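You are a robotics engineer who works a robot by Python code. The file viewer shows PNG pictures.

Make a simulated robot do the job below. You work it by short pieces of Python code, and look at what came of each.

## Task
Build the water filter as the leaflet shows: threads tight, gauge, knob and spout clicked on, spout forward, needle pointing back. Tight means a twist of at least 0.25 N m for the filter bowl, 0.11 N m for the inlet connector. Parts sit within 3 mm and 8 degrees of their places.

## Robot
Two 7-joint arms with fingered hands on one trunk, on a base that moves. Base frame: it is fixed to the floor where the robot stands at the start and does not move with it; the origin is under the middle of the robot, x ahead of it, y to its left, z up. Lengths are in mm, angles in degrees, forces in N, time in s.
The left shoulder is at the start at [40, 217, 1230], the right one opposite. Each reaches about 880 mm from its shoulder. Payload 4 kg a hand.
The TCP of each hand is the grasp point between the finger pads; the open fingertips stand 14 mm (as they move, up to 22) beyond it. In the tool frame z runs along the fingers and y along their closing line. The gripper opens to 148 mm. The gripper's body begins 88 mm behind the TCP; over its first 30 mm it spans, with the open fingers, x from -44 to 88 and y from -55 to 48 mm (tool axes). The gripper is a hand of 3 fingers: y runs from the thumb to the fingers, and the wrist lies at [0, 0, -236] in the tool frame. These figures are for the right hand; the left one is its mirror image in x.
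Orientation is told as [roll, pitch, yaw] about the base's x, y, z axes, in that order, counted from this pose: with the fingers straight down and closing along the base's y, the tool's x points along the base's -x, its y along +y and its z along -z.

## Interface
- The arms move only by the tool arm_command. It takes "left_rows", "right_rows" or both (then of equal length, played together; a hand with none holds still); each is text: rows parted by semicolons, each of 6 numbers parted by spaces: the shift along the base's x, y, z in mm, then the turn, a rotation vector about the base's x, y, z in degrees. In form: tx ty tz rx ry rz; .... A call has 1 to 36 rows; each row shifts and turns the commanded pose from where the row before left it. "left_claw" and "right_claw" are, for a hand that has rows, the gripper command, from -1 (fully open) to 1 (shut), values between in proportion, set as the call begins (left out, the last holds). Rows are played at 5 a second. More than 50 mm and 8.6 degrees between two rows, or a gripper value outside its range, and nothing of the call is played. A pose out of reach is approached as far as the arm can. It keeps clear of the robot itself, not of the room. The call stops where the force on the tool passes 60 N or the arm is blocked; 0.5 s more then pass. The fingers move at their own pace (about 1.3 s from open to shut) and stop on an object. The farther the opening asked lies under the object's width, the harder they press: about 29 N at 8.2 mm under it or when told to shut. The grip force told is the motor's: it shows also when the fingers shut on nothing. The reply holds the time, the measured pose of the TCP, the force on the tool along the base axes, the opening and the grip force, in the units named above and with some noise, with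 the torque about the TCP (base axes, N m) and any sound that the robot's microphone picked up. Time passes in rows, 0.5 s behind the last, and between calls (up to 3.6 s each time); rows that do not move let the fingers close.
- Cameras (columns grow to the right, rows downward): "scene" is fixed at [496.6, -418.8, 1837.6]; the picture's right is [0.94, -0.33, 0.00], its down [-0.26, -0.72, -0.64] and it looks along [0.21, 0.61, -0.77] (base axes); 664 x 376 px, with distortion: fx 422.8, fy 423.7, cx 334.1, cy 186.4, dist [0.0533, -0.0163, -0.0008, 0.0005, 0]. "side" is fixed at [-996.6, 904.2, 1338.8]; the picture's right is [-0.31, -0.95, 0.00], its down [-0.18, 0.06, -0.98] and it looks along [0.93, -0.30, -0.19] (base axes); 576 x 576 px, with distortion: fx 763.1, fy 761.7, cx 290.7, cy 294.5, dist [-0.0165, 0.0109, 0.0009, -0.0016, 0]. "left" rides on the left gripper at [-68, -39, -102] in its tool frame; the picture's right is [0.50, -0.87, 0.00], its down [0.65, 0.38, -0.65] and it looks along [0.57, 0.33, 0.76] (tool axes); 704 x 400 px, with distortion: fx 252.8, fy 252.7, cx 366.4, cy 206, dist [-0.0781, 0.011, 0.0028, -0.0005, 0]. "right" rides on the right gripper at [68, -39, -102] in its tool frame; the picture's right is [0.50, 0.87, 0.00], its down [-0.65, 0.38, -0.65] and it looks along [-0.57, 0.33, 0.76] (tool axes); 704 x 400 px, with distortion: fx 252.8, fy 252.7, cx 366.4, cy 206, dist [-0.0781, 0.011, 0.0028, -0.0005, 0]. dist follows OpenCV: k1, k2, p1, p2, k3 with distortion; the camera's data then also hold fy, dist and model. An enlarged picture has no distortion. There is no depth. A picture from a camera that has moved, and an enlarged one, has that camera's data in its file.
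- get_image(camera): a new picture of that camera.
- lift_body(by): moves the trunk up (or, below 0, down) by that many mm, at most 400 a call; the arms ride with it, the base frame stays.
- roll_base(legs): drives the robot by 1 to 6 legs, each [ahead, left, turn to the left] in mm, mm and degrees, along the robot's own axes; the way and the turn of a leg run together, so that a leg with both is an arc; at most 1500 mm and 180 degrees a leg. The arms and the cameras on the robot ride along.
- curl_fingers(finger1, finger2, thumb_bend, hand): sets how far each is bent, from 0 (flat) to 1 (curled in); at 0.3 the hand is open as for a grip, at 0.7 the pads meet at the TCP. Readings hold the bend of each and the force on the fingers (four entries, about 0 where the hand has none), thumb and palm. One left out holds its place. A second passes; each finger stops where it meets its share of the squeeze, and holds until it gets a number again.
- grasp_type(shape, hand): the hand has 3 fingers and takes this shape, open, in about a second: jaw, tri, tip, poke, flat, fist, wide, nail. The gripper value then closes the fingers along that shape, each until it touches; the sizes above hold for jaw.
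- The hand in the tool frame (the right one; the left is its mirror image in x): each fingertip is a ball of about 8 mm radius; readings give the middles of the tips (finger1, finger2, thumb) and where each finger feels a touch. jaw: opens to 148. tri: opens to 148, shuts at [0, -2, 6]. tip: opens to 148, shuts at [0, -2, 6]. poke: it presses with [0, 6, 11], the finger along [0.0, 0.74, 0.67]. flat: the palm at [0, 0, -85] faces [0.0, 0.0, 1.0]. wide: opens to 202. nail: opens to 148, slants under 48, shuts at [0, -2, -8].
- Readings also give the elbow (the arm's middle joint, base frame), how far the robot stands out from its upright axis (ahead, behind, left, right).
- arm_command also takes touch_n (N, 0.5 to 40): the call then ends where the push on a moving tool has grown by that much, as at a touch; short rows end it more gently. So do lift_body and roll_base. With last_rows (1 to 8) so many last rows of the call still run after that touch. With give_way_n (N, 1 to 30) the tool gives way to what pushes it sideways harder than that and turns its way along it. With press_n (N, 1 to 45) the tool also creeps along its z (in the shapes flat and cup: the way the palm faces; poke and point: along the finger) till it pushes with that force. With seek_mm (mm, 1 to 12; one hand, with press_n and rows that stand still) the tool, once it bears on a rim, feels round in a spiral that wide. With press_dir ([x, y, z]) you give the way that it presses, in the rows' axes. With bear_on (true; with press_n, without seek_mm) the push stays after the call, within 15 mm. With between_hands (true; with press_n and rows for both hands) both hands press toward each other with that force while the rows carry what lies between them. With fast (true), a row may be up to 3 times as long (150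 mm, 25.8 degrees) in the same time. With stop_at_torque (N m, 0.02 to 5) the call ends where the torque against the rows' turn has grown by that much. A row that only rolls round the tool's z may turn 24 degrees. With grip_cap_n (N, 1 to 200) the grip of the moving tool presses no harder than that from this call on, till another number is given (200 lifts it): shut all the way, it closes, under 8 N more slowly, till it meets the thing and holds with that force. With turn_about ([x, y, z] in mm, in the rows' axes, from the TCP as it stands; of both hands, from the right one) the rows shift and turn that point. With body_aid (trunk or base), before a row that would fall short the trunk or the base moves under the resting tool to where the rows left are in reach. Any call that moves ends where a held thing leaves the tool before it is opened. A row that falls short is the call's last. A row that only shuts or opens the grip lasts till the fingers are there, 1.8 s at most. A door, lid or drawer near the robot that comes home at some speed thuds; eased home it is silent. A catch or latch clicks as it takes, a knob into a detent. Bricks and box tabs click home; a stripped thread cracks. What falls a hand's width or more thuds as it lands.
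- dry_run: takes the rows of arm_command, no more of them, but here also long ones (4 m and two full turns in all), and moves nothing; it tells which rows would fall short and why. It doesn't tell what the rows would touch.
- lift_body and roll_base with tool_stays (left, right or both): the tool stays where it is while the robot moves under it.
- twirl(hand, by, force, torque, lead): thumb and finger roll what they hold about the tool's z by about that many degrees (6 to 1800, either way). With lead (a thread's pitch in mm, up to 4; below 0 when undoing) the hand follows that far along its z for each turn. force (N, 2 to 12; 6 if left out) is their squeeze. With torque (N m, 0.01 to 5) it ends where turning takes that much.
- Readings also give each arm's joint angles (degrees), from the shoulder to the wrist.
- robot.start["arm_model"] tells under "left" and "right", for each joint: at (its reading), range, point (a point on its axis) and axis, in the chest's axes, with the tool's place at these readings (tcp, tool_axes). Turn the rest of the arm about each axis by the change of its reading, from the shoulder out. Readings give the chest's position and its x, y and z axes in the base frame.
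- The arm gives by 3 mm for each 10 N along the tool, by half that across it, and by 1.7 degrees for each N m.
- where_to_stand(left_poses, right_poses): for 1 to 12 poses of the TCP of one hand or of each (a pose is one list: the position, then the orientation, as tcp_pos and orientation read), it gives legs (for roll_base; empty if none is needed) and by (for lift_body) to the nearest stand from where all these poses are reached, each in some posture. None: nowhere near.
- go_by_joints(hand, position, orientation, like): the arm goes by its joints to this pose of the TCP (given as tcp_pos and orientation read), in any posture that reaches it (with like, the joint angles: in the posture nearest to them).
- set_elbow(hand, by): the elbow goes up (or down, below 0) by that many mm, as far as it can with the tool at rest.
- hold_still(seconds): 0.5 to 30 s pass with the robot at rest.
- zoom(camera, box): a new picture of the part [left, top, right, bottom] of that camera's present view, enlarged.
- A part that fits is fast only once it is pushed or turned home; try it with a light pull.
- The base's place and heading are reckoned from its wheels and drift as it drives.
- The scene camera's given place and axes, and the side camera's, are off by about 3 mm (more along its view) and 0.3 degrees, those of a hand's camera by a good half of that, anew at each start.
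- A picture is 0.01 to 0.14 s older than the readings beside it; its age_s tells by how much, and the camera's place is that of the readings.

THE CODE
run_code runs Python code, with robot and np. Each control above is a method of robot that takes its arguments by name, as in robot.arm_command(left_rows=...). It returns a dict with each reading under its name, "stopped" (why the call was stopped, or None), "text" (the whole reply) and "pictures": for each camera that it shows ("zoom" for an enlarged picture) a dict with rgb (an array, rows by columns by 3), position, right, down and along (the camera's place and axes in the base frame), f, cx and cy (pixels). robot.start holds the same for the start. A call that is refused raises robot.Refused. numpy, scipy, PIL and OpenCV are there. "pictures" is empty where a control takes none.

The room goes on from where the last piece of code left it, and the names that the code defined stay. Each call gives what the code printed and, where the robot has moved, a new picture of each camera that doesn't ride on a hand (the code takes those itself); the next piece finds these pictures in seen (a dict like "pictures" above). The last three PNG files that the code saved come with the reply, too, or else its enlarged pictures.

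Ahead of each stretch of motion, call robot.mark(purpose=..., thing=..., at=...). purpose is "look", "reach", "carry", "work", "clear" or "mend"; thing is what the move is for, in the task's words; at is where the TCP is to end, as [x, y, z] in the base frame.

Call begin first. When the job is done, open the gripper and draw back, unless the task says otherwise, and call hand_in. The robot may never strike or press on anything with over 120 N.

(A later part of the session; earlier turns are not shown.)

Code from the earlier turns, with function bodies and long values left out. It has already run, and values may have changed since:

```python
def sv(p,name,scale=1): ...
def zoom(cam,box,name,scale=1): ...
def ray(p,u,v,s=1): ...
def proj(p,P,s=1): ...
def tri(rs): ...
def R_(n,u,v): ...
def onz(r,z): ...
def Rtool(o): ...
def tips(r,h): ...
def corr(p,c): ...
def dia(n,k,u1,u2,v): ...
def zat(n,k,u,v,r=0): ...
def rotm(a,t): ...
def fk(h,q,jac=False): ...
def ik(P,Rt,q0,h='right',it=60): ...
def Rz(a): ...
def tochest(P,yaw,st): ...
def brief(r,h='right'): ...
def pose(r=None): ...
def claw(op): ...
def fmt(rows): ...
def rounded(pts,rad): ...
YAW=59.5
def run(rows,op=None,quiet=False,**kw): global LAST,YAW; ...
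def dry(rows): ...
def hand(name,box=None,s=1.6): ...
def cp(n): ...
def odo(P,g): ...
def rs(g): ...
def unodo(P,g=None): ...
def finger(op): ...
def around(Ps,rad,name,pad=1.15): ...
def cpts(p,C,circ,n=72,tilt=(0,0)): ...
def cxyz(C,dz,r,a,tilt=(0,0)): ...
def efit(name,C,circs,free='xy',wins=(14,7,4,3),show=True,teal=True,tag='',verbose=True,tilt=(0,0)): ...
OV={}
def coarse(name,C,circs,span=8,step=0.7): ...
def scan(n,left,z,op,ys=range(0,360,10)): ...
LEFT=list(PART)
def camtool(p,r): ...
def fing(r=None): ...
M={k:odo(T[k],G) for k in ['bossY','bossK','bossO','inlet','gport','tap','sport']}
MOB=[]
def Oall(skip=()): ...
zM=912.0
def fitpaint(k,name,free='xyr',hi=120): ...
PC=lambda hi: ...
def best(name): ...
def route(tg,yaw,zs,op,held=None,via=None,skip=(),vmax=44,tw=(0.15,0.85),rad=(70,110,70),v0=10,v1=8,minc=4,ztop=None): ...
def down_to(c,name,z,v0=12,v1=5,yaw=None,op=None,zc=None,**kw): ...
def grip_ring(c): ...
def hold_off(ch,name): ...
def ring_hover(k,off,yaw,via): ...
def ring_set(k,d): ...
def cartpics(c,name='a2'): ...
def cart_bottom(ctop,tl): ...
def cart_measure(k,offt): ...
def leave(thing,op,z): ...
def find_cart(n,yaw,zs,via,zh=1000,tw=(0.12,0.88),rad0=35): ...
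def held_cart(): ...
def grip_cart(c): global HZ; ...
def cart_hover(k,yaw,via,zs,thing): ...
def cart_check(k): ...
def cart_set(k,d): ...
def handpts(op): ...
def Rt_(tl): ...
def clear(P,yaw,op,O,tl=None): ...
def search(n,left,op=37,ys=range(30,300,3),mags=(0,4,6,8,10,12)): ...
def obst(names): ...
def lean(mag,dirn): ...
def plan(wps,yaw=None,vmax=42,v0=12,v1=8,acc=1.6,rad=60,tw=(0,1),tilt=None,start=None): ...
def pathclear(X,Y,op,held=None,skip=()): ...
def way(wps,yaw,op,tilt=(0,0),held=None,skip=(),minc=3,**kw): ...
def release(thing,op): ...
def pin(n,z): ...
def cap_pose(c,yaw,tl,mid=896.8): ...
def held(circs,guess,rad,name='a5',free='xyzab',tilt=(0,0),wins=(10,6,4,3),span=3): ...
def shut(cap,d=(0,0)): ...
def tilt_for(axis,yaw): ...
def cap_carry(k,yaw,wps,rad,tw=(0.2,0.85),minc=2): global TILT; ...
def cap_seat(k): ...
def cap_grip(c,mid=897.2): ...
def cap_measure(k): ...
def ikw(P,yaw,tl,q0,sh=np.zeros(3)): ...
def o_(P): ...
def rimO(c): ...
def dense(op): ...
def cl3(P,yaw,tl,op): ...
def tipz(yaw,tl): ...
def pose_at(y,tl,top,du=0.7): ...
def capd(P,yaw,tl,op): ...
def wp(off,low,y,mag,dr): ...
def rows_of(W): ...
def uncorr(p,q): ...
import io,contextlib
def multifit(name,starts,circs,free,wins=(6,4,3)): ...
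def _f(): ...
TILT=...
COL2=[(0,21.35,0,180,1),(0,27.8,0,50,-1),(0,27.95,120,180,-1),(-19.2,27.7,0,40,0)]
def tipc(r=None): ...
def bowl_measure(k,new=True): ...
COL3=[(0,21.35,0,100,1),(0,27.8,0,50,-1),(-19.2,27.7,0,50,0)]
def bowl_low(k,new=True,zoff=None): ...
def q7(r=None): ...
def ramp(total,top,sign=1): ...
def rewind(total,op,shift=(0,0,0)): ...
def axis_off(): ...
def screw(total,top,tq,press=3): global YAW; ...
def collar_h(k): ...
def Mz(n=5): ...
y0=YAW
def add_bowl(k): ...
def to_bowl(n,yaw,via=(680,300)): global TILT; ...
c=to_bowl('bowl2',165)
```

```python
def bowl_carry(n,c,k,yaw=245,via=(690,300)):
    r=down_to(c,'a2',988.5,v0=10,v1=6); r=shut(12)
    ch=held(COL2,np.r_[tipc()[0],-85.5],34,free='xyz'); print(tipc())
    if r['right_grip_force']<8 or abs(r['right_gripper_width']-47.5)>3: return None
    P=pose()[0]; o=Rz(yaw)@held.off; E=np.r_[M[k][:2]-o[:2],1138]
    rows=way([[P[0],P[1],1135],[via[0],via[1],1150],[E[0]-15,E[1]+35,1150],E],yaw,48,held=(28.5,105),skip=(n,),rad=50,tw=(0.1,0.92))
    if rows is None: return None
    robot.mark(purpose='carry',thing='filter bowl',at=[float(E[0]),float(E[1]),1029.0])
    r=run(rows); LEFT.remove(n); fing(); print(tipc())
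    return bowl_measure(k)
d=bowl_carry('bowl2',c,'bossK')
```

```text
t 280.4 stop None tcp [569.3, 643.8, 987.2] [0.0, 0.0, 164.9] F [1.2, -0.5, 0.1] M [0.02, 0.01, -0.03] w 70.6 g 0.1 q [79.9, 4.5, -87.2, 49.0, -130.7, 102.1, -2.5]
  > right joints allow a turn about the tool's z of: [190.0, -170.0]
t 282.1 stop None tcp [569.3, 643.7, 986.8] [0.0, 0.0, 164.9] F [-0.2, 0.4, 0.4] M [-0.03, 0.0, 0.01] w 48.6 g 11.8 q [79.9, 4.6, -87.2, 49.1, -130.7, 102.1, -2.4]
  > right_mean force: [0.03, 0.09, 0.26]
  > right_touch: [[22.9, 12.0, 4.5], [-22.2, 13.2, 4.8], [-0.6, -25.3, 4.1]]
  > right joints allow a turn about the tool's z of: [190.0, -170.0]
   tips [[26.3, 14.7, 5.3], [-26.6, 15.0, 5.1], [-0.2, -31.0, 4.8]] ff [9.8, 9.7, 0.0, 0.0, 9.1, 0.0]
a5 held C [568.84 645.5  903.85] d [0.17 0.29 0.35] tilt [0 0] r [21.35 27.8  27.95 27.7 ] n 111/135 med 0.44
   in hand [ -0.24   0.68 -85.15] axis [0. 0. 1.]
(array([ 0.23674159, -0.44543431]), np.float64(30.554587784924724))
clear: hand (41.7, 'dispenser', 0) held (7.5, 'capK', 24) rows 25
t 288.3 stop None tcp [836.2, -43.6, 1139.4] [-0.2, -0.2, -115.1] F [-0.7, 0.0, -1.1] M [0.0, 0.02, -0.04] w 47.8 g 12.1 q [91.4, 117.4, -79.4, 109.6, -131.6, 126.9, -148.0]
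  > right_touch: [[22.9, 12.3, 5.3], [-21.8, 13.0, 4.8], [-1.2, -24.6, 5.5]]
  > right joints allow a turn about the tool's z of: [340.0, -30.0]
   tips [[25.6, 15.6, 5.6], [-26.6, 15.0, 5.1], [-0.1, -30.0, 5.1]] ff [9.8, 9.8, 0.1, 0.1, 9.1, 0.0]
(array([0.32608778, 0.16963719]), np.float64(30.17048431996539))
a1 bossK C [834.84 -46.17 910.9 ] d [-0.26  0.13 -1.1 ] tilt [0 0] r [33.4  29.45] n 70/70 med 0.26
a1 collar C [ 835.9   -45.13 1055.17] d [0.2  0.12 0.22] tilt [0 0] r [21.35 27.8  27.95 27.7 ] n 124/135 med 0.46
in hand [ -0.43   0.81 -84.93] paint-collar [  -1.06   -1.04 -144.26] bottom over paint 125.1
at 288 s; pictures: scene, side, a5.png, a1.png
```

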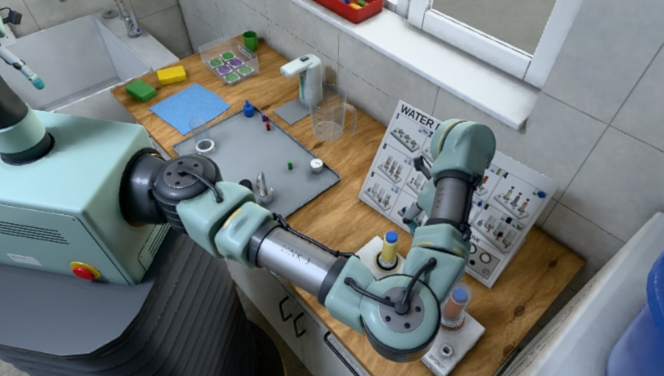

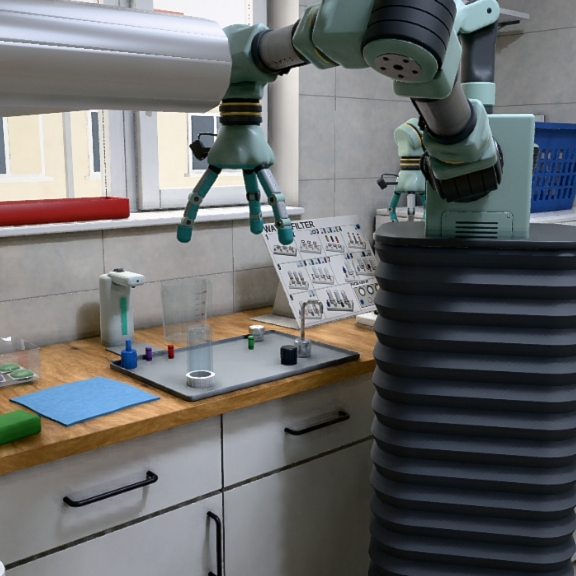

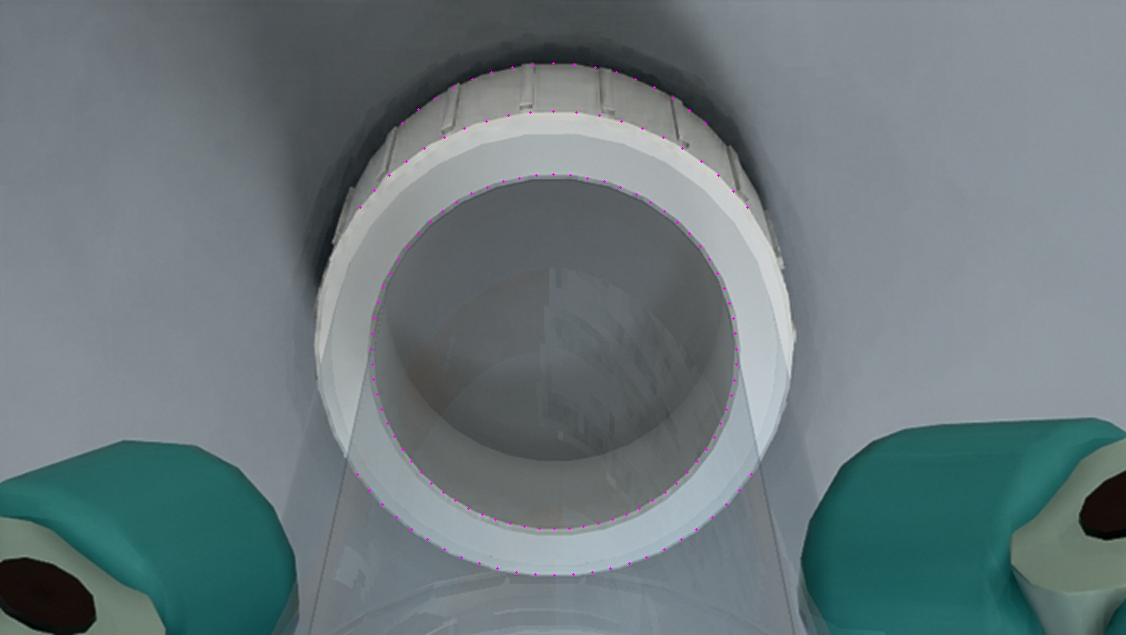

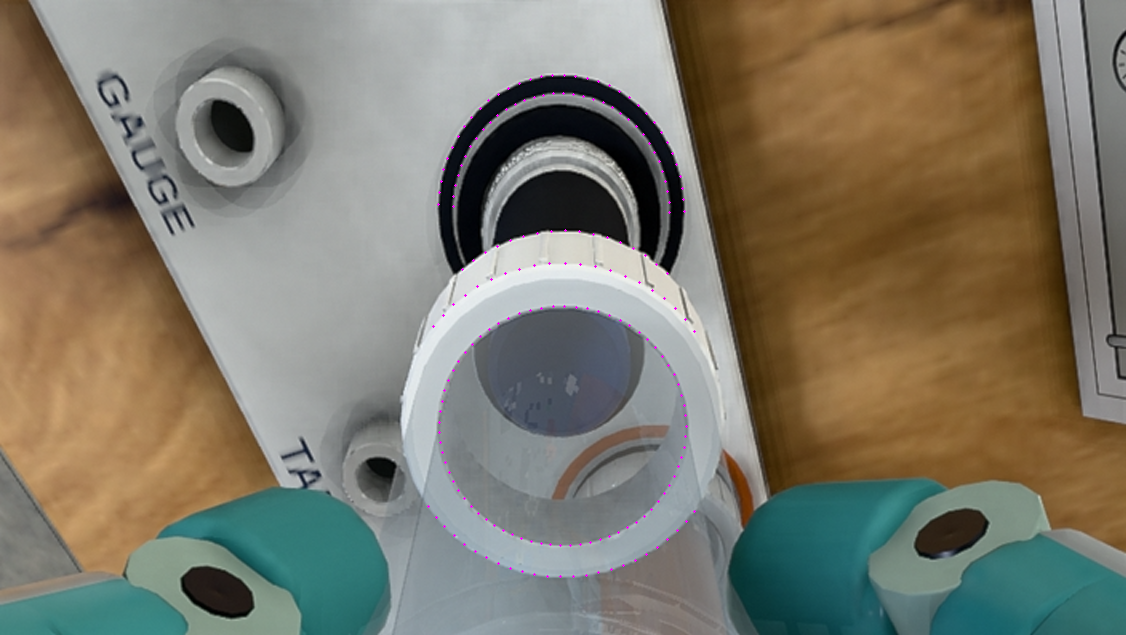

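```python
def bowl_down(k,d):
    cd=Rz(YAW)@np.array([np.cos(np.radians(210)),np.sin(np.radians(210)),0]); e=d[:2]-0.5*cd[:2]; s=np.array([5,9,13,17,18,17,13,8.]); s*=(-d[2]-19.2-23.5)/s.sum()
    rows=[[e[0]*.6,e[1]*.6,-s[0],0,0,0],[e[0]*.4,e[1]*.4,-s[1],0,0,0]]+[[0,0,-x,0,0,0] for x in s[2:]]
    r=run(rows); d=bowl_low(k)
    if np.hypot(*d[:2])>2: return d
    r=run([[d[0]*.8,d[1]*.8,-1.5,0,0,0]]+[[0,0,-2,0,0,0]]*7,touch_n=4); return bowl_low(k)
d=bowl_down('bossK',d)
```

```text
t 290.4 stop None tcp [834.9, -44.5, 1037.3] [-0.2, -0.2, -115.1] F [-0.5, 0.4, -0.4] M [0.01, 0.0, 0.02] w 47.7 g 12.0 q [103.3, 119.3, -103.5, 110.4, -132.4, 110.4, -139.4]
  > right_touch: [[23.1, 12.1, 4.9], [-21.1, 14.2, 4.4], [-0.9, -25.3, 5.4]]
  > right joints allow a turn about the tool's z of: [330.0, -40.0]
a1 bossK C [837.32 -45.32 911.17] d [ 0.12 -0.42 -0.83] tilt [0 0] r [33.4  29.45] n 69/70 med 0.25
a1 collar C [836.66 -44.17 952.95] d [-0.24  0.08  0.  ] tilt [0 0] r [21.35 27.8  27.7 ] n 67/83 med 0.33
in hand [ -0.87   0.67 -85.15] paint-collar [  0.66  -1.15 -41.78] bottom over paint 22.6
t 292.2 stop stopped in row 7 (right hand): the force on the tool changed by as much as was asked; the commanded pose now lies on the row's line, as far along as the tool got tcp [835.5, -45.0, 1029.7] [-0.2, -0.2, -115.1] F [1.0, 0.3, -0.5] M [0.03, -0.02, 0.0] w 48.1 g 12.9 q [103.4, 119.5, -104.9, 110.2, -132.1, 108.7, -138.7]
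  > right_touch: [[22.4, 13.5, 4.6], [-21.4, 13.6, 5.2], [-1.1, -25.2, 5.3]]
  > right joints allow a turn about the tool's z of: [330.0, -40.0]
  > stopped in row 7 (right hand): the force on the tool changed by as much as was asked; the commanded pose now lies on the row's line, as far along as the tool got
a1 bossK C [835.67 -45.71 911.2 ] d [-0.13 -0.11 -0.8 ] tilt [0 0] r [33.4  29.45] n 69/70 med 0.26
a1 collar C [835.61 -45.41 945.65] d [-0.29 -0.16  0.  ] tilt [0 0] r [21.35 27.8  27.7 ] n 65/83 med 0.47
in hand [ -1.3    0.97 -85.15] paint-collar [  0.05  -0.31 -34.45] bottom over paint 15.3
at 292 s; pictures: scene, side, a1.png
```

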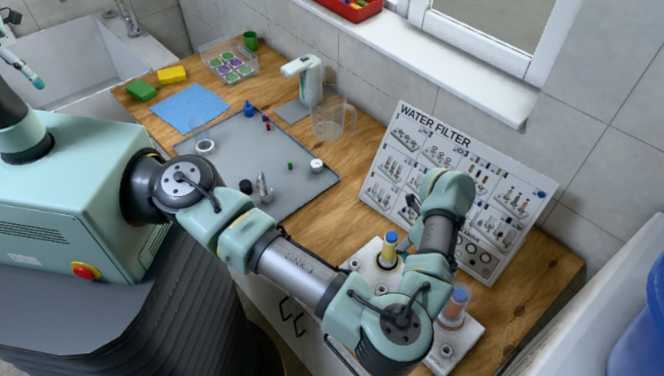

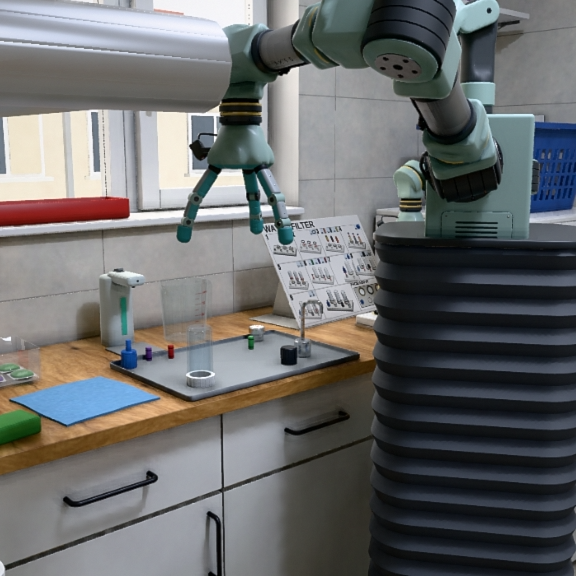

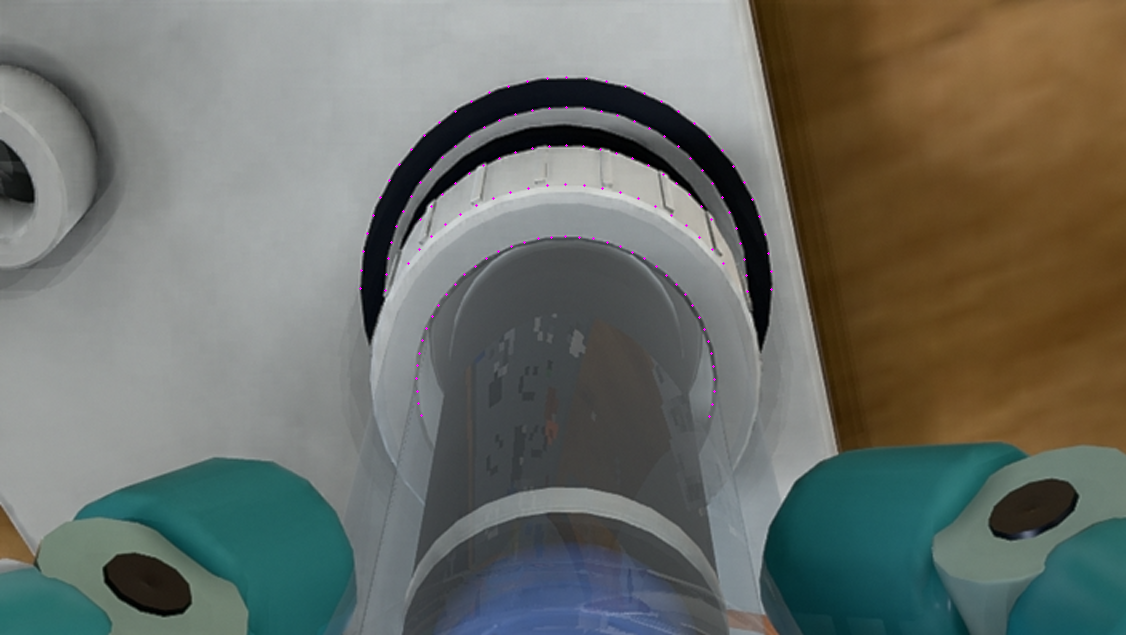

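```python
def collar_h(k):
    B=np.r_[M[k][:2],zM]; OV.clear(); around([B,B+[0,0,28]],35,'a1')
    cy=efit('a1',coarse('a1',B,PC(85),4),PC(85),'xyz',wins=(6,4,3),tag=k,verbose=False)
    with contextlib.redirect_stdout(io.StringIO()): ch,_=multifit('a1',[(cy+[0,0,h],(0,0)) for h in (23,26,29,32)],COL3,'z')
    efit('a1',ch,COL3,'z',wins=(3,),verbose=False); h=ch[2]-19.2-cy[2]; collar_h.off=cy-best('a1')[1]; collar_h.cy=cy
    print('bottom over paint %.1f'%h,'boss - TCP',collar_h.off.round(1).tolist()); return h
P=pose()[0]; robot.mark(purpose='work',thing='filter bowl',at=[float(P[0]),float(P[1]),1021.0])
r=screw(305,16,0.18,press=4); h=collar_h('bossK')
if r['stopped'] is None and h<13.8:
    o=collar_h.off; rewind(320,58,(o[0],o[1],1.5)); shut(12); r=screw(320,20,0.18); h=collar_h('bossK')
```

```text
t 297.0 stop None tcp [835.7, -45.9, 1028.3] [0.0, -0.2, -59.7] F [0.8, 0.7, 2.8] M [0.03, -0.03, 0.03] w 47.7 g 12.3 q [133.9, 125.5, -114.1, 110.1, -165.0, 142.8, 139.8]
  > right_touch: [[23.6, 12.0, 5.6], [-21.9, 12.6, 4.3], [-1.2, -25.0, 5.0]]
  > right joints allow a turn about the tool's z of: [30.0, -350.0]
turned 305 Mz 0.03
bottom over paint 11.5 boss - TCP [0.2, 0.4, -116.7]
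t 301.8 stop None tcp [836.9, -46.1, 1027.2] [0.1, -0.4, -99.7] F [-0.2, 0.6, -0.5] M [-0.01, 0.0, 0.0] w 58.7 g 0.0 q [69.6, 117.0, -91.3, 110.1, -111.5, 81.3, -141.4]
  > right joints allow a turn about the tool's z of: [350.0, -30.0]
t 303.2 stop None tcp [836.0, -46.3, 1026.9] [0.1, -0.4, -99.8] F [1.2, 0.7, -0.6] M [0.01, 0.0, 0.05] w 47.4 g 12.0 q [69.6, 117.0, -91.4, 110.1, -111.5, 81.2, -141.2]
  > right_mean force: [0.01, -0.08, -0.01]
  > right_touch: [[21.9, 12.7, 4.8], [-21.0, 12.8, 4.9], [-0.1, -25.3, 4.7]]
  > right joints allow a turn about the tool's z of: [350.0, -30.0]
   tips [[26.8, 14.8, 5.1], [-26.1, 14.7, 6.1], [0.4, -30.8, 4.5]] ff [9.9, 9.8, 0.0, 0.0, 9.4, 0.0]
t 307.5 stop None tcp [836.3, -45.3, 1025.2] [0.0, -0.3, -59.5] F [1.6, -0.6, 1.4] M [-0.01, 0.0, 0.04] w 47.4 g 11.4 q [95.1, 118.3, -102.9, 110.0, -126.2, 99.8, 170.5]
  > right_touch: [[20.7, 12.6, 5.1], [-21.2, 11.9, 5.0], [0.0, -24.6, 5.4]]
  > right joints allow a turn about the tool's z of: [30.0, -350.0]
turned 320 Mz 0.04
bottom over paint 8.8 boss - TCP [-0.2, 0.4, -113.6]
at 308 s; pictures: scene, side, a1.png
```

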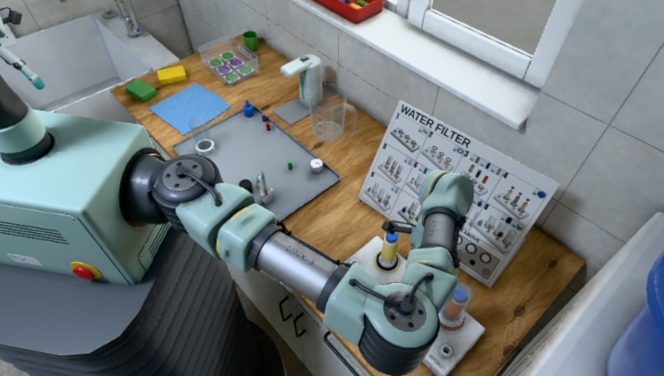

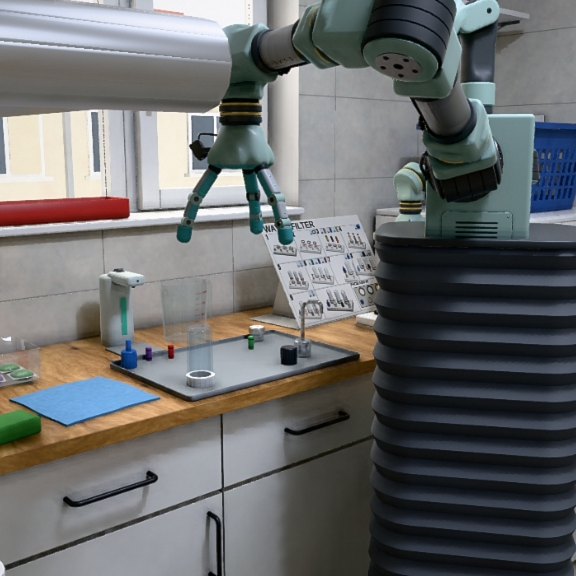

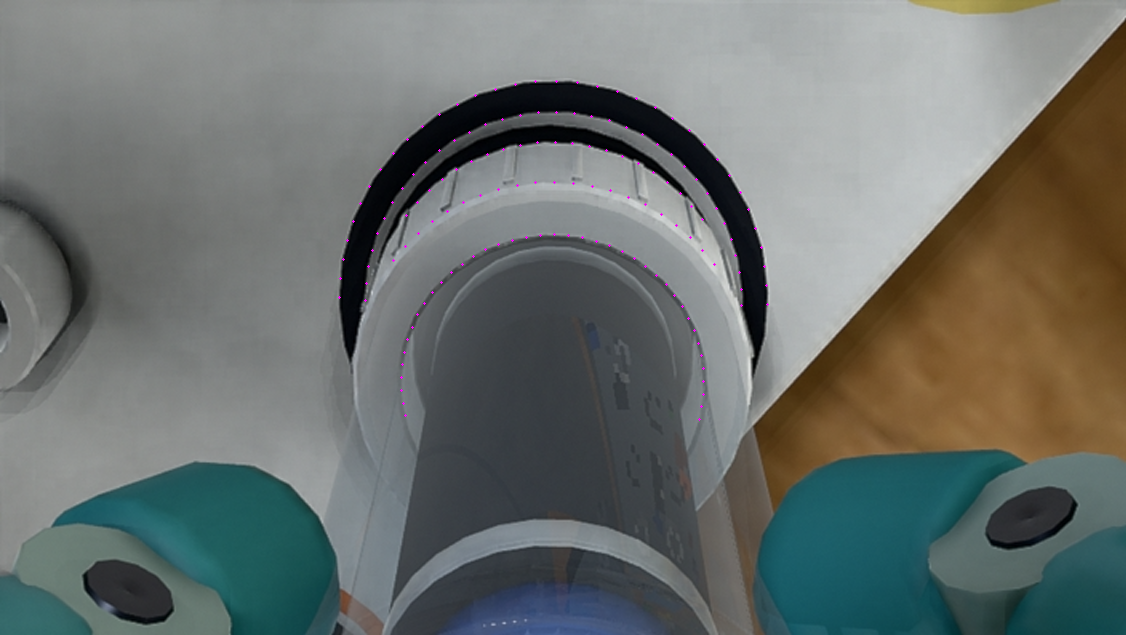

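```python
def last_stroke(fast,tq=0.25):
    global YAW
    rows=[[0,0,0,0,0,-a] for a in [6]+[12]*int(max(0,fast-14)//12)+[8]]; rows+=[[0,0,0,0,0,-5]]*(36-len(rows))
    y0=YAW; q0=q7(); r=run(rows,press_n=3,stop_at_torque=tq,turn_about=axis_off())
    if r['stopped']:
        est=y0-(q7()-q0); YAW=est+((r['right_orientation'][2]-est+180)%360-180)
    print('turned %.0f'%(y0-YAW),'Mz',r['right_torque'][2]); return r
o=collar_h.off; rewind(318,58,(0,0,2)); shut(12); r=screw(318,20,0.18); h=collar_h('bossK')
if r['stopped'] is None:
    rewind(300,58,(0,0,2)); shut(14); r=last_stroke((h-5.0)*120-70); h=collar_h('bossK')
```

```text
t 312.2 stop None tcp [836.7, -45.1, 1025.2] [0.1, -0.5, -101.7] F [-0.1, -0.5, 0.1] M [0.06, -0.02, 0.0] w 58.8 g 0.0 q [55.1, 116.9, -85.2, 110.0, -103.7, 70.6, -136.0]
  > right joints allow a turn about the tool's z of: [350.0, -30.0]
t 313.3 stop None tcp [837.0, -45.3, 1024.7] [0.1, -0.5, -101.8] F [1.2, 0.1, 0.2] M [-0.01, -0.01, -0.01] w 50.0 g 11.4 q [55.1, 116.9, -85.3, 110.0, -103.7, 70.6, -135.9]
  > right_mean force: [-0.08, -0.25, 0.1]
  > right_touch: [[22.4, 12.6, 5.1], [-23.2, 12.0, 4.5], [0.0, -27.0, 5.1]]
  > right joints allow a turn about the tool's z of: [350.0, -30.0]
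   tips [[27.5, 15.1, 5.3], [-27.1, 15.8, 4.4], [-0.6, -32.1, 5.0]] ff [9.4, 9.3, 0.0, 0.0, 9.2, 0.0]
t 317.7 stop None tcp [836.9, -43.7, 1022.6] [0.2, -0.2, -60.0] F [0.7, 0.2, 2.0] M [-0.05, 0.03, 0.04] w 50.2 g 12.1 q [90.0, 117.7, -101.2, 109.9, -122.7, 94.9, 173.5]
  > right_touch: [[21.4, 13.0, 5.5], [-23.3, 11.8, 5.2], [0.0, -26.7, 5.2]]
  > right joints allow a turn about the tool's z of: [30.0, -350.0]
turned 318 Mz 0.04
bottom over paint 6.3 boss - TCP [-0.6, -0.2, -111.4]
t 322.1 stop None tcp [836.6, -44.5, 1022.4] [0.0, -0.4, -119.7] F [-0.6, 0.0, -0.1] M [0.03, 0.0, 0.03] w 59.7 g 0.1 q [55.2, 116.5, -85.8, 109.7, -103.6, 70.3, -118.0]
  > right joints allow a turn about the tool's z of: [300.0, -50.0]
t 323.2 stop None tcp [836.7, -44.7, 1022.0] [0.0, -0.4, -119.8] F [0.4, 0.4, 0.0] M [0.0, 0.04, 0.03] w 48.8 g 14.1 q [55.3, 116.5, -85.9, 109.6, -103.6, 70.2, -118.0]
  > right_mean force: [-0.2, -0.31, 0.08]
  > right_touch: [[22.7, 13.4, 4.5], [-22.4, 11.9, 4.6], [-0.2, -25.5, 5.4]]
  > right joints allow a turn about the tool's z of: [300.0, -50.0]
   tips [[27.2, 15.5, 5.0], [-25.6, 16.7, 5.3], [0.2, -32.0, 5.1]] ff [10.8, 11.1, 0.0, 0.0, 10.5, 0.1]
t 329.1 stop stopped in row 26 (right hand): the torque grew by the amount asked; the commanded pose is now the measured one tcp [836.5, -44.3, 1020.3] [-0.1, 0.0, 78.1] F [0.7, -2.1, 2.0] M [0.02, -0.01, 0.27] w 48.8 g 14.8 q [61.3, 116.5, -89.0, 110.0, -106.6, 73.2, 43.7]
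  > right_touch: [[23.8, 11.2, 5.5], [-19.9, 14.0, 5.2], [-1.3, -27.0, 5.2]]
  > right joints allow a turn about the tool's z of: [130.0, -220.0]
  > stopped in row 26 (right hand): the torque grew by the amount asked; the commanded pose is now the measured one
turned 162 Mz 0.27
bottom over paint 4.8 boss - TCP [-0.2, -1.0, -109.8]
at 329 s; pictures: scene, side, a1.png
```

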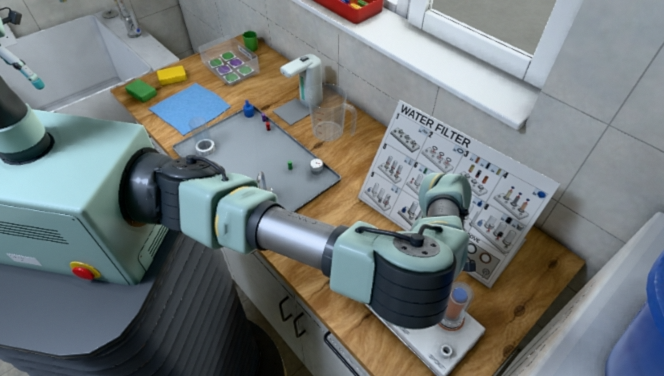

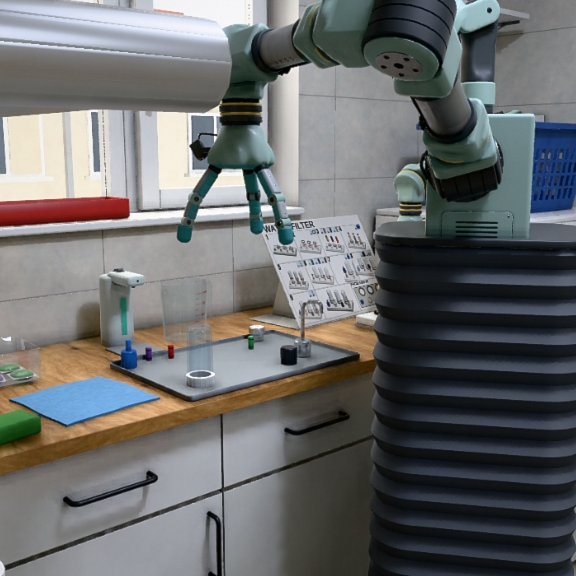

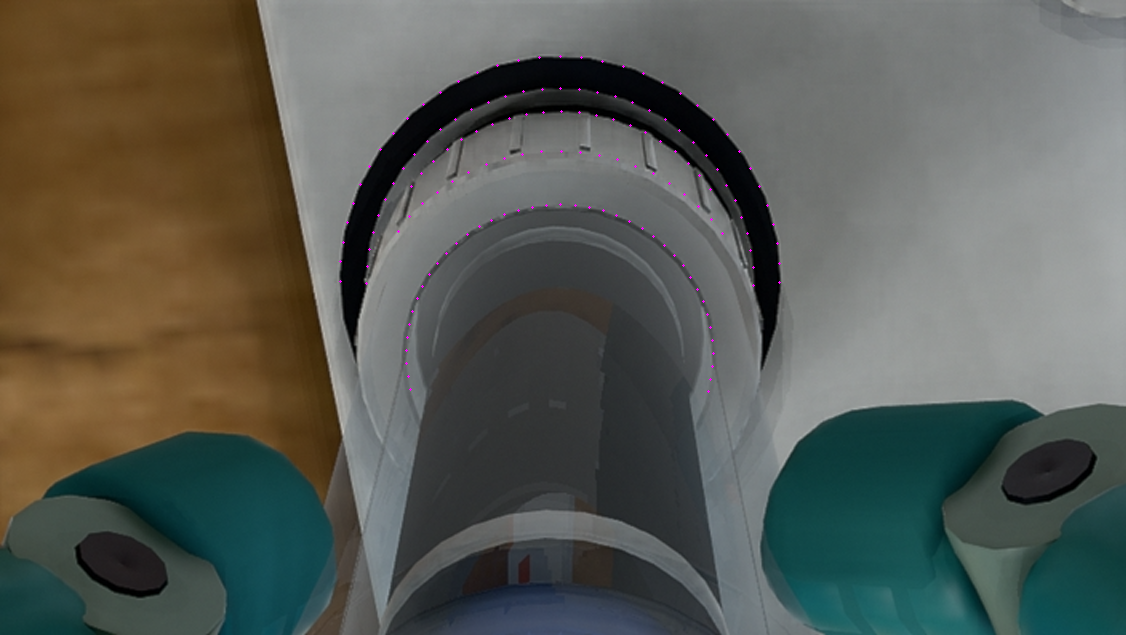

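```python
y0=YAW; r=run([[0,0,0,0,0,-1.0]]*3,stop_at_torque=0.12,turn_about=axis_off()); print(y0-YAW)
```

```text
t 330.2 stop stopped in row 3 (right hand): the torque grew by the amount asked; the commanded pose is now the measured one tcp [836.5, -44.4, 1020.3] [0.0, -0.1, 77.5] F [2.1, -3.0, 1.4] M [0.01, -0.02, 0.31] w 49.1 g 14.0 q [61.2, 116.5, -89.0, 110.0, -106.5, 73.2, 44.2]
  > right_touch: [[24.4, 11.1, 4.5], [-19.3, 13.3, 4.6], [-1.5, -26.1, 5.3]]
  > right joints allow a turn about the tool's z of: [130.0, -220.0]
  > stopped in row 3 (right hand): the torque grew by the amount asked; the commanded pose is now the measured one
0.5999999999999943
at 330 s; pictures: scene, side
```

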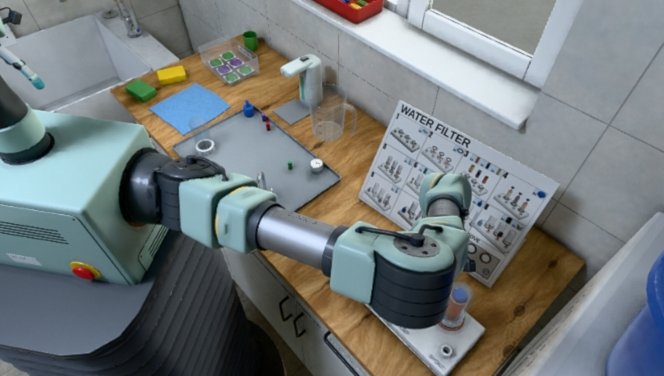

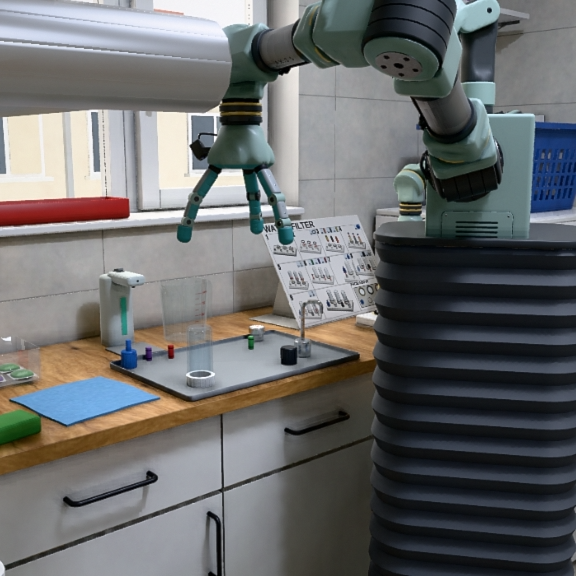

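```python
M['bossK'][:2]=[836.0,-45.3]
release('filter bowl',60); add_bowl('bossK')
def to_bowl(n,yaw,via=(680,300),op=64):
    P=pose()[0]; B=pin(n,1035)
    rows=way([[P[0],P[1],1090],[via[0],via[1],1090],[B[0],B[1],1080],B],yaw,op,rad=45,tw=(0.1,0.9))
    if rows is None: return None
    robot.mark(purpose='reach',thing='filter bowl',at=[float(B[0]),float(B[1]),989.0])
    r=run(rows,op=op); OV.clear(); around(pin(n,903),34,'a2')
    return efit('a2',coarse('a2',pin(n,903.3),COL2,6),COL2,'xyz',wins=(8,5,3),tag='collar')
c=to_bowl('bowl1',175,via=(665,290))
```

```text
> right_mean force: [0.5, -0.42, 0.46]
  > right joints allow a turn about the tool's z of: [130.0, -220.0]
clear: hand (3.8, 'bowlK', 0) held (999, '', 0) rows 25
t 337.9 stop None tcp [437.0, 620.7, 1033.8] [0.0, 0.1, 175.2] F [0.4, 0.0, -0.6] M [-0.01, -0.01, -0.01] w 64.3 g 0.0 q [80.6, 0.3, -82.5, 69.8, -139.5, 114.6, 4.9]
  > right joints allow a turn about the tool's z of: [180.0, -190.0]
a2 collar C [437.52 618.3  902.73] d [-0.05  0.18 -0.1 ] tilt [0 0] r [21.35 27.8  27.95 27.7 ] n 113/135 med 0.46
at 338 s; pictures: scene, side, a2.png
```

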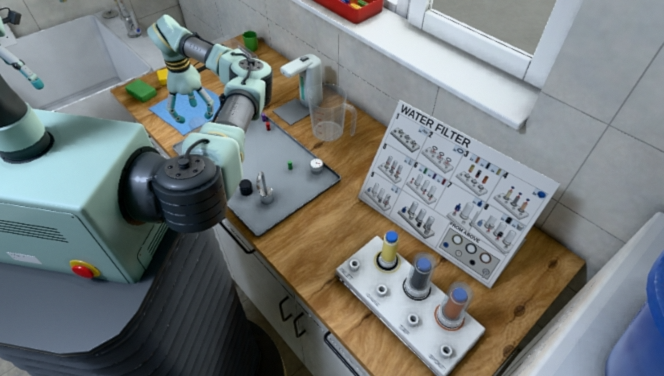

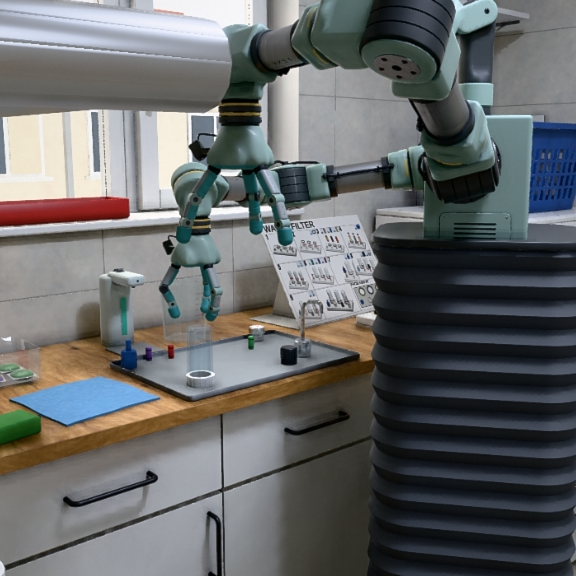

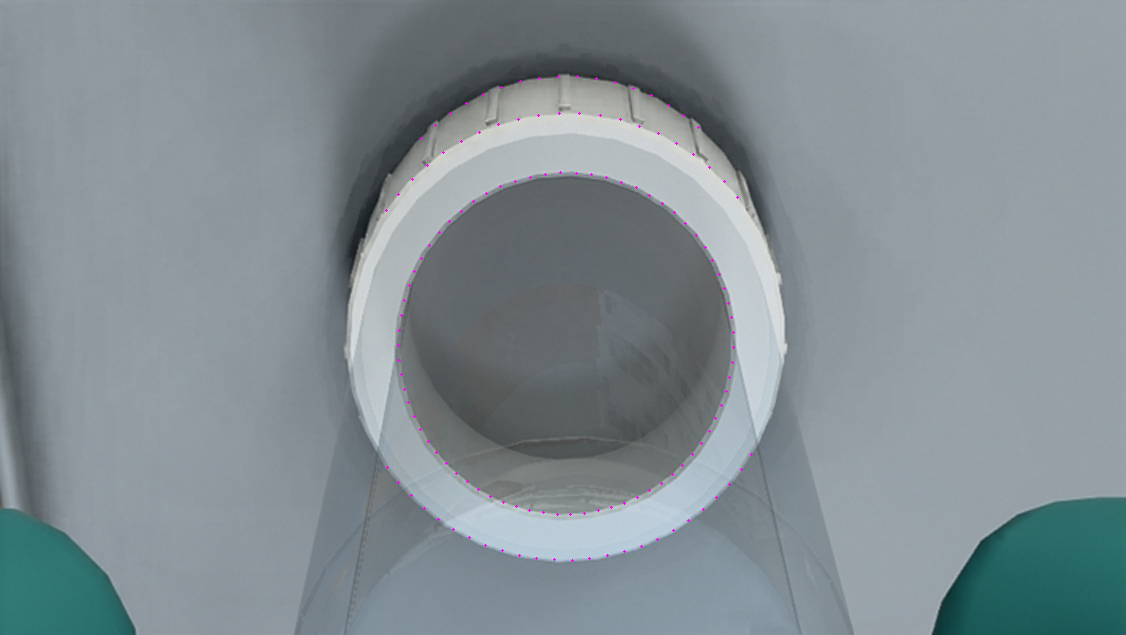

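```python
d=bowl_carry('bowl1',c,'bossY',yaw=262,via=(665,300))
```

```text
t 339.3 stop None tcp [437.3, 615.2, 988.6] [0.1, 0.1, 175.2] F [-0.4, 0.0, 0.1] M [0.02, 0.03, 0.0] w 64.3 g 0.1 q [76.0, 0.6, -83.8, 69.7, -141.1, 110.4, 6.8]
  > right joints allow a turn about the tool's z of: [180.0, -190.0]
t 340.8 stop None tcp [437.4, 615.1, 987.5] [0.1, 0.1, 175.2] F [0.7, -0.4, 0.4] M [0.02, -0.05, -0.01] w 47.5 g 11.8 q [75.9, 0.6, -83.8, 69.8, -141.2, 110.4, 6.9]
  > right_mean force: [0.18, 0.19, 0.16]
  > right_touch: [[21.8, 13.5, 4.8], [-22.1, 12.2, 4.6], [0.8, -25.9, 6.4]]
  > right joints allow a turn about the tool's z of: [180.0, -190.0]
   tips [[25.8, 16.2, 4.8], [-26.3, 14.9, 5.1], [0.1, -30.7, 6.7]] ff [10.1, 9.6, 0.0, 0.1, 10.3, 0.0]
a5 held C [437.97 616.31 903.38] d [ 0.1   0.12 -0.37] tilt [0 0] r [21.35 27.8  27.95 27.7 ] n 105/135 med 0.42
   in hand [ -0.69  -0.91 -85.87] axis [-0.002  0.002  1.   ]
(array([-0.14380601, -0.23253336]), np.float64(30.467498132161037))
clear: hand (97.2, 'bowlK', 23) held (7.5, 'capY', 23) rows 24
t 346.8 stop None tcp [802.6, 42.1, 1139.0] [-0.2, -0.1, -98.0] F [-0.2, -0.8, -0.5] M [0.02, 0.02, 0.02] w 46.6 g 11.7 q [100.9, 109.2, -85.8, 120.7, -133.5, 131.5, -148.6]
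  > right_touch: [[22.1, 14.6, 6.0], [-21.6, 12.2, 5.4], [0.8, -24.8, 5.7]]
  > right joints allow a turn about the tool's z of: [340.0, -30.0]
   tips [[26.8, 16.9, 6.5], [-26.0, 16.6, 4.9], [-0.1, -29.4, 5.5]] ff [10.9, 10.1, 0.1, 0.0, 9.5, 0.0]
(array([-0.48822381,  1.22260863]), np.float64(30.628257644223915))
a1 bossY C [799.76  42.43 911.42] d [ 0.16 -0.07 -0.58] tilt [0 0] r [33.4  29.45] n 64/70 med 0.21
a1 collar C [ 799.82   41.95 1054.48] d [-0.36 -0.01  0.36] tilt [0 0] r [21.35 27.8  27.95 27.7 ] n 122/135 med 0.46
in hand [ -0.27  -0.2  -85.5 ] paint-collar [-6.0000e-02  4.8000e-01 -1.4307e+02] bottom over paint 123.9
at 347 s; pictures: scene, side, a5.png, a1.png
```

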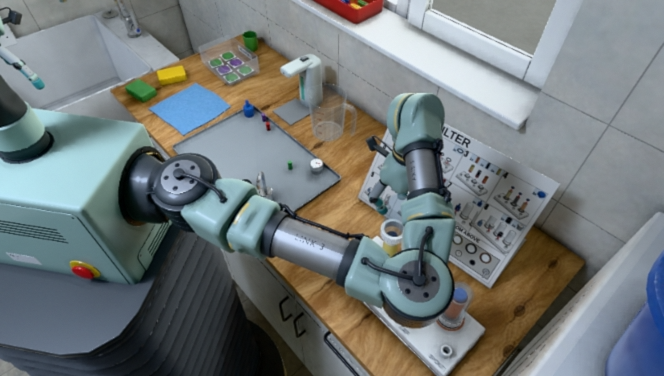

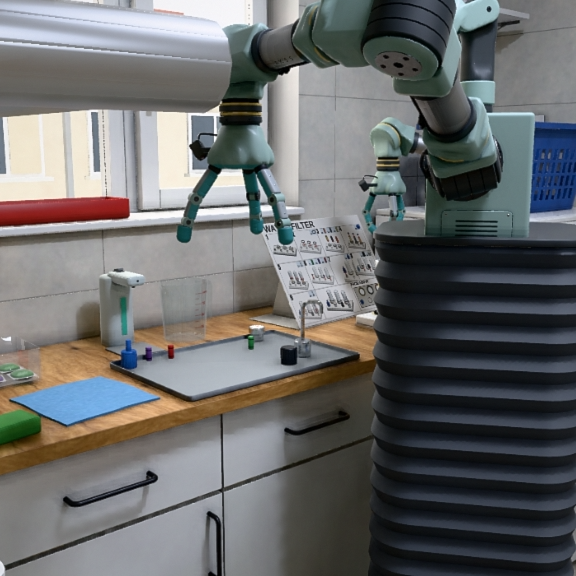

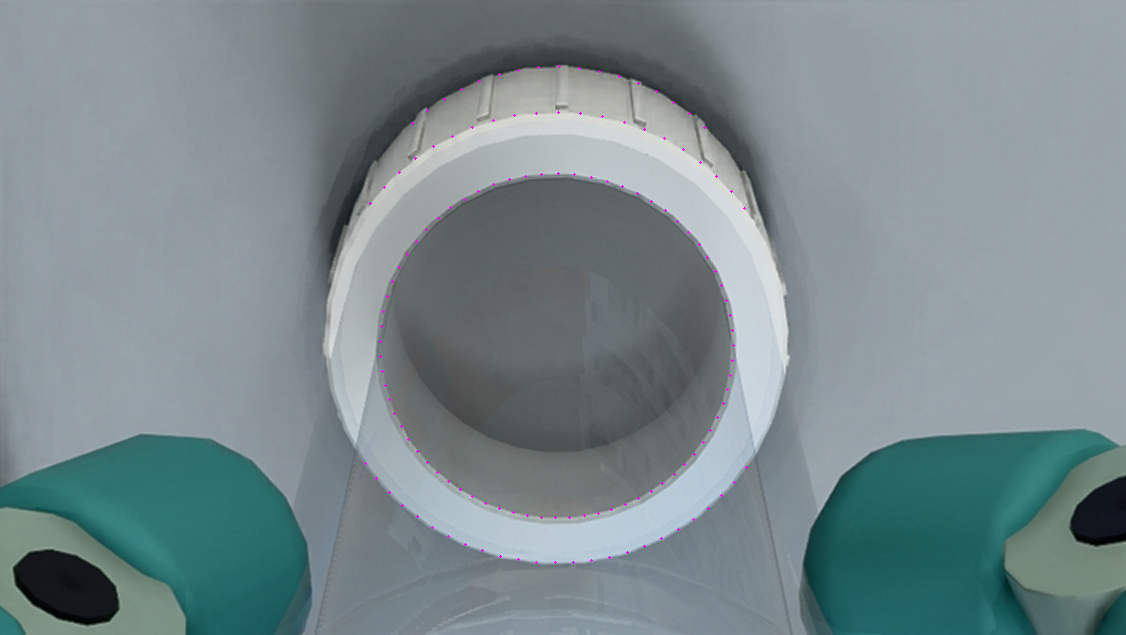

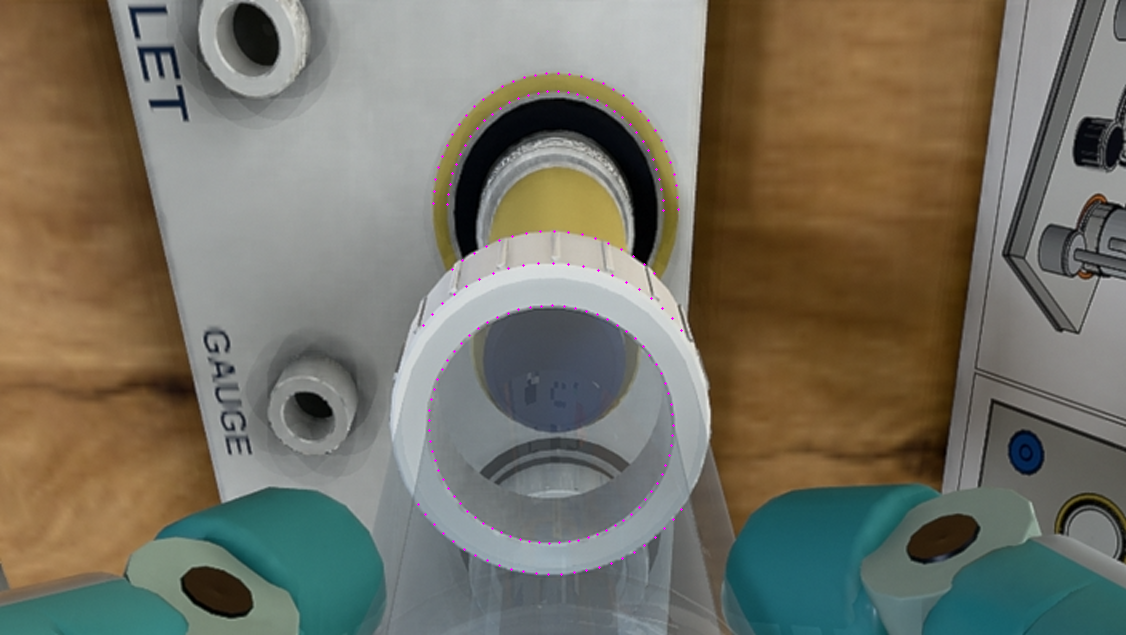

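```python
d=bowl_down('bossY',d+np.array([0.15,-0.4,0]))
h=-d[2]-19.2
if 13<h<16.3 and np.hypot(*d[:2])<0.9:
    P=pose()[0]; robot.mark(purpose='work',thing='filter bowl',at=[float(P[0]),float(P[1]),1021.0])
    r=screw(305,16,0.18,press=4); h=collar_h('bossY')
    if r['stopped'] is None and h<13.5:
        o=collar_h.off; rewind(320,58,(o[0],o[1],1.5)); shut(12); r=screw(320,20,0.18); h=collar_h('bossY')
```

```text
t 348.8 stop None tcp [800.5, 43.4, 1038.5] [-0.3, -0.2, -98.0] F [-0.5, 0.4, -0.9] M [0.03, -0.01, -0.01] w 46.6 g 11.8 q [104.3, 111.0, -107.3, 121.1, -131.1, 108.6, -136.4]
  > right_touch: [[22.9, 15.0, 5.7], [-21.5, 12.7, 5.0], [0.3, -25.5, 6.5]]
  > right joints allow a turn about the tool's z of: [330.0, -40.0]
a1 bossY C [799.07  41.38 912.3 ] d [0.17 0.28 0.3 ] tilt [0 0] r [33.4  29.45] n 67/70 med 0.25
a1 collar C [798.59  41.55 954.07] d [-0.02 -0.04  0.  ] tilt [0 0] r [21.35 27.8  27.7 ] n 61/83 med 0.50
in hand [-7.900e-01  7.000e-02 -8.586e+01] paint-collar [  0.48  -0.16 -41.77] bottom over paint 22.6
t 350.6 stop stopped in row 7 (right hand): the force on the tool changed by as much as was asked; the commanded pose now lies on the row's line, as far along as the tool got tcp [800.4, 42.2, 1031.2] [-0.2, -0.1, -97.9] F [-0.4, 0.0, 1.9] M [-0.03, -0.03, 0.01] w 46.7 g 12.5 q [105.7, 111.3, -109.7, 121.0, -131.7, 107.7, -136.2]
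  > right_touch: [[22.2, 13.5, 5.1], [-22.0, 11.8, 4.8], [0.9, -24.9, 6.1]]
  > right joints allow a turn about the tool's z of: [330.0, -40.0]
  > stopped in row 7 (right hand): the force on the tool changed by as much as was asked; the commanded pose now lies on the row's line, as far along as the tool got
a1 bossY C [798.77  42.48 911.85] d [-0.13 -0.02 -0.15] tilt [0 0] r [33.4  29.45] n 67/70 med 0.24
a1 collar C [798.69  42.72 946.22] d [-0.22  0.11  0.  ] tilt [0 0] r [21.35 27.8  27.7 ] n 60/83 med 0.48
in hand [ -0.97   0.35 -85.86] paint-collar [  0.08  -0.25 -34.37] bottom over paint 15.2
t 355.4 stop None tcp [799.9, 41.0, 1027.8] [-0.3, 0.1, -43.0] F [-0.9, 0.1, 3.0] M [0.07, 0.0, 0.05] w 47.9 g 12.2 q [140.8, 119.7, -127.1, 120.6, -159.9, 140.8, 144.3]
  > right_touch: [[21.4, 15.4, 5.2], [-21.5, 13.6, 5.0], [0.2, -25.1, 5.6]]
  > right joints allow a turn about the tool's z of: [30.0, -350.0]
turned 305 Mz 0.05
bottom over paint 11.7 boss - TCP [-0.3, 1.6, -117.2]
t 360.2 stop None tcp [800.8, 42.5, 1028.3] [-0.3, -0.3, -83.0] F [-0.4, -0.1, -1.0] M [-0.02, -0.03, 0.02] w 58.9 g 0.0 q [74.2, 109.0, -89.7, 120.8, -119.5, 89.4, -141.6]
  > right joints allow a turn about the tool's z of: [350.0, -30.0]
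t 361.4 stop None tcp [800.9, 42.2, 1028.0] [-0.2, -0.2, -83.2] F [0.1, -0.6, -0.5] M [0.05, 0.01, -0.04] w 49.5 g 12.2 q [74.2, 109.0, -89.8, 120.8, -119.5, 89.4, -141.4]
  > right_mean force: [0.03, -0.05, 0.35]
  > right_touch: [[22.3, 11.3, 5.1], [-22.6, 13.0, 4.6], [-1.0, -27.2, 5.2]]
  > right joints allow a turn about the tool's z of: [350.0, -30.0]
   tips [[25.9, 14.9, 5.0], [-26.5, 15.6, 4.7], [0.0, -32.1, 4.7]] ff [9.3, 9.5, 0.0, 0.0, 9.5, 0.0]
t 365.8 stop None tcp [799.9, 43.6, 1024.8] [-0.3, -0.3, -43.1] F [1.6, -0.1, 3.7] M [0.0, -0.01, 0.04] w 48.4 g 12.6 q [96.3, 109.9, -104.8, 121.0, -127.8, 100.8, 173.1]
  > right_touch: [[22.0, 12.0, 5.3], [-22.4, 13.8, 4.9], [-0.7, -26.6, 5.0]]
  > right joints allow a turn about the tool's z of: [0.0, -360.0]
turned 320 Mz 0.04
bottom over paint 9.1 boss - TCP [-0.1, 0.0, -114.2]
at 366 s; pictures: scene, side, a1.png
```

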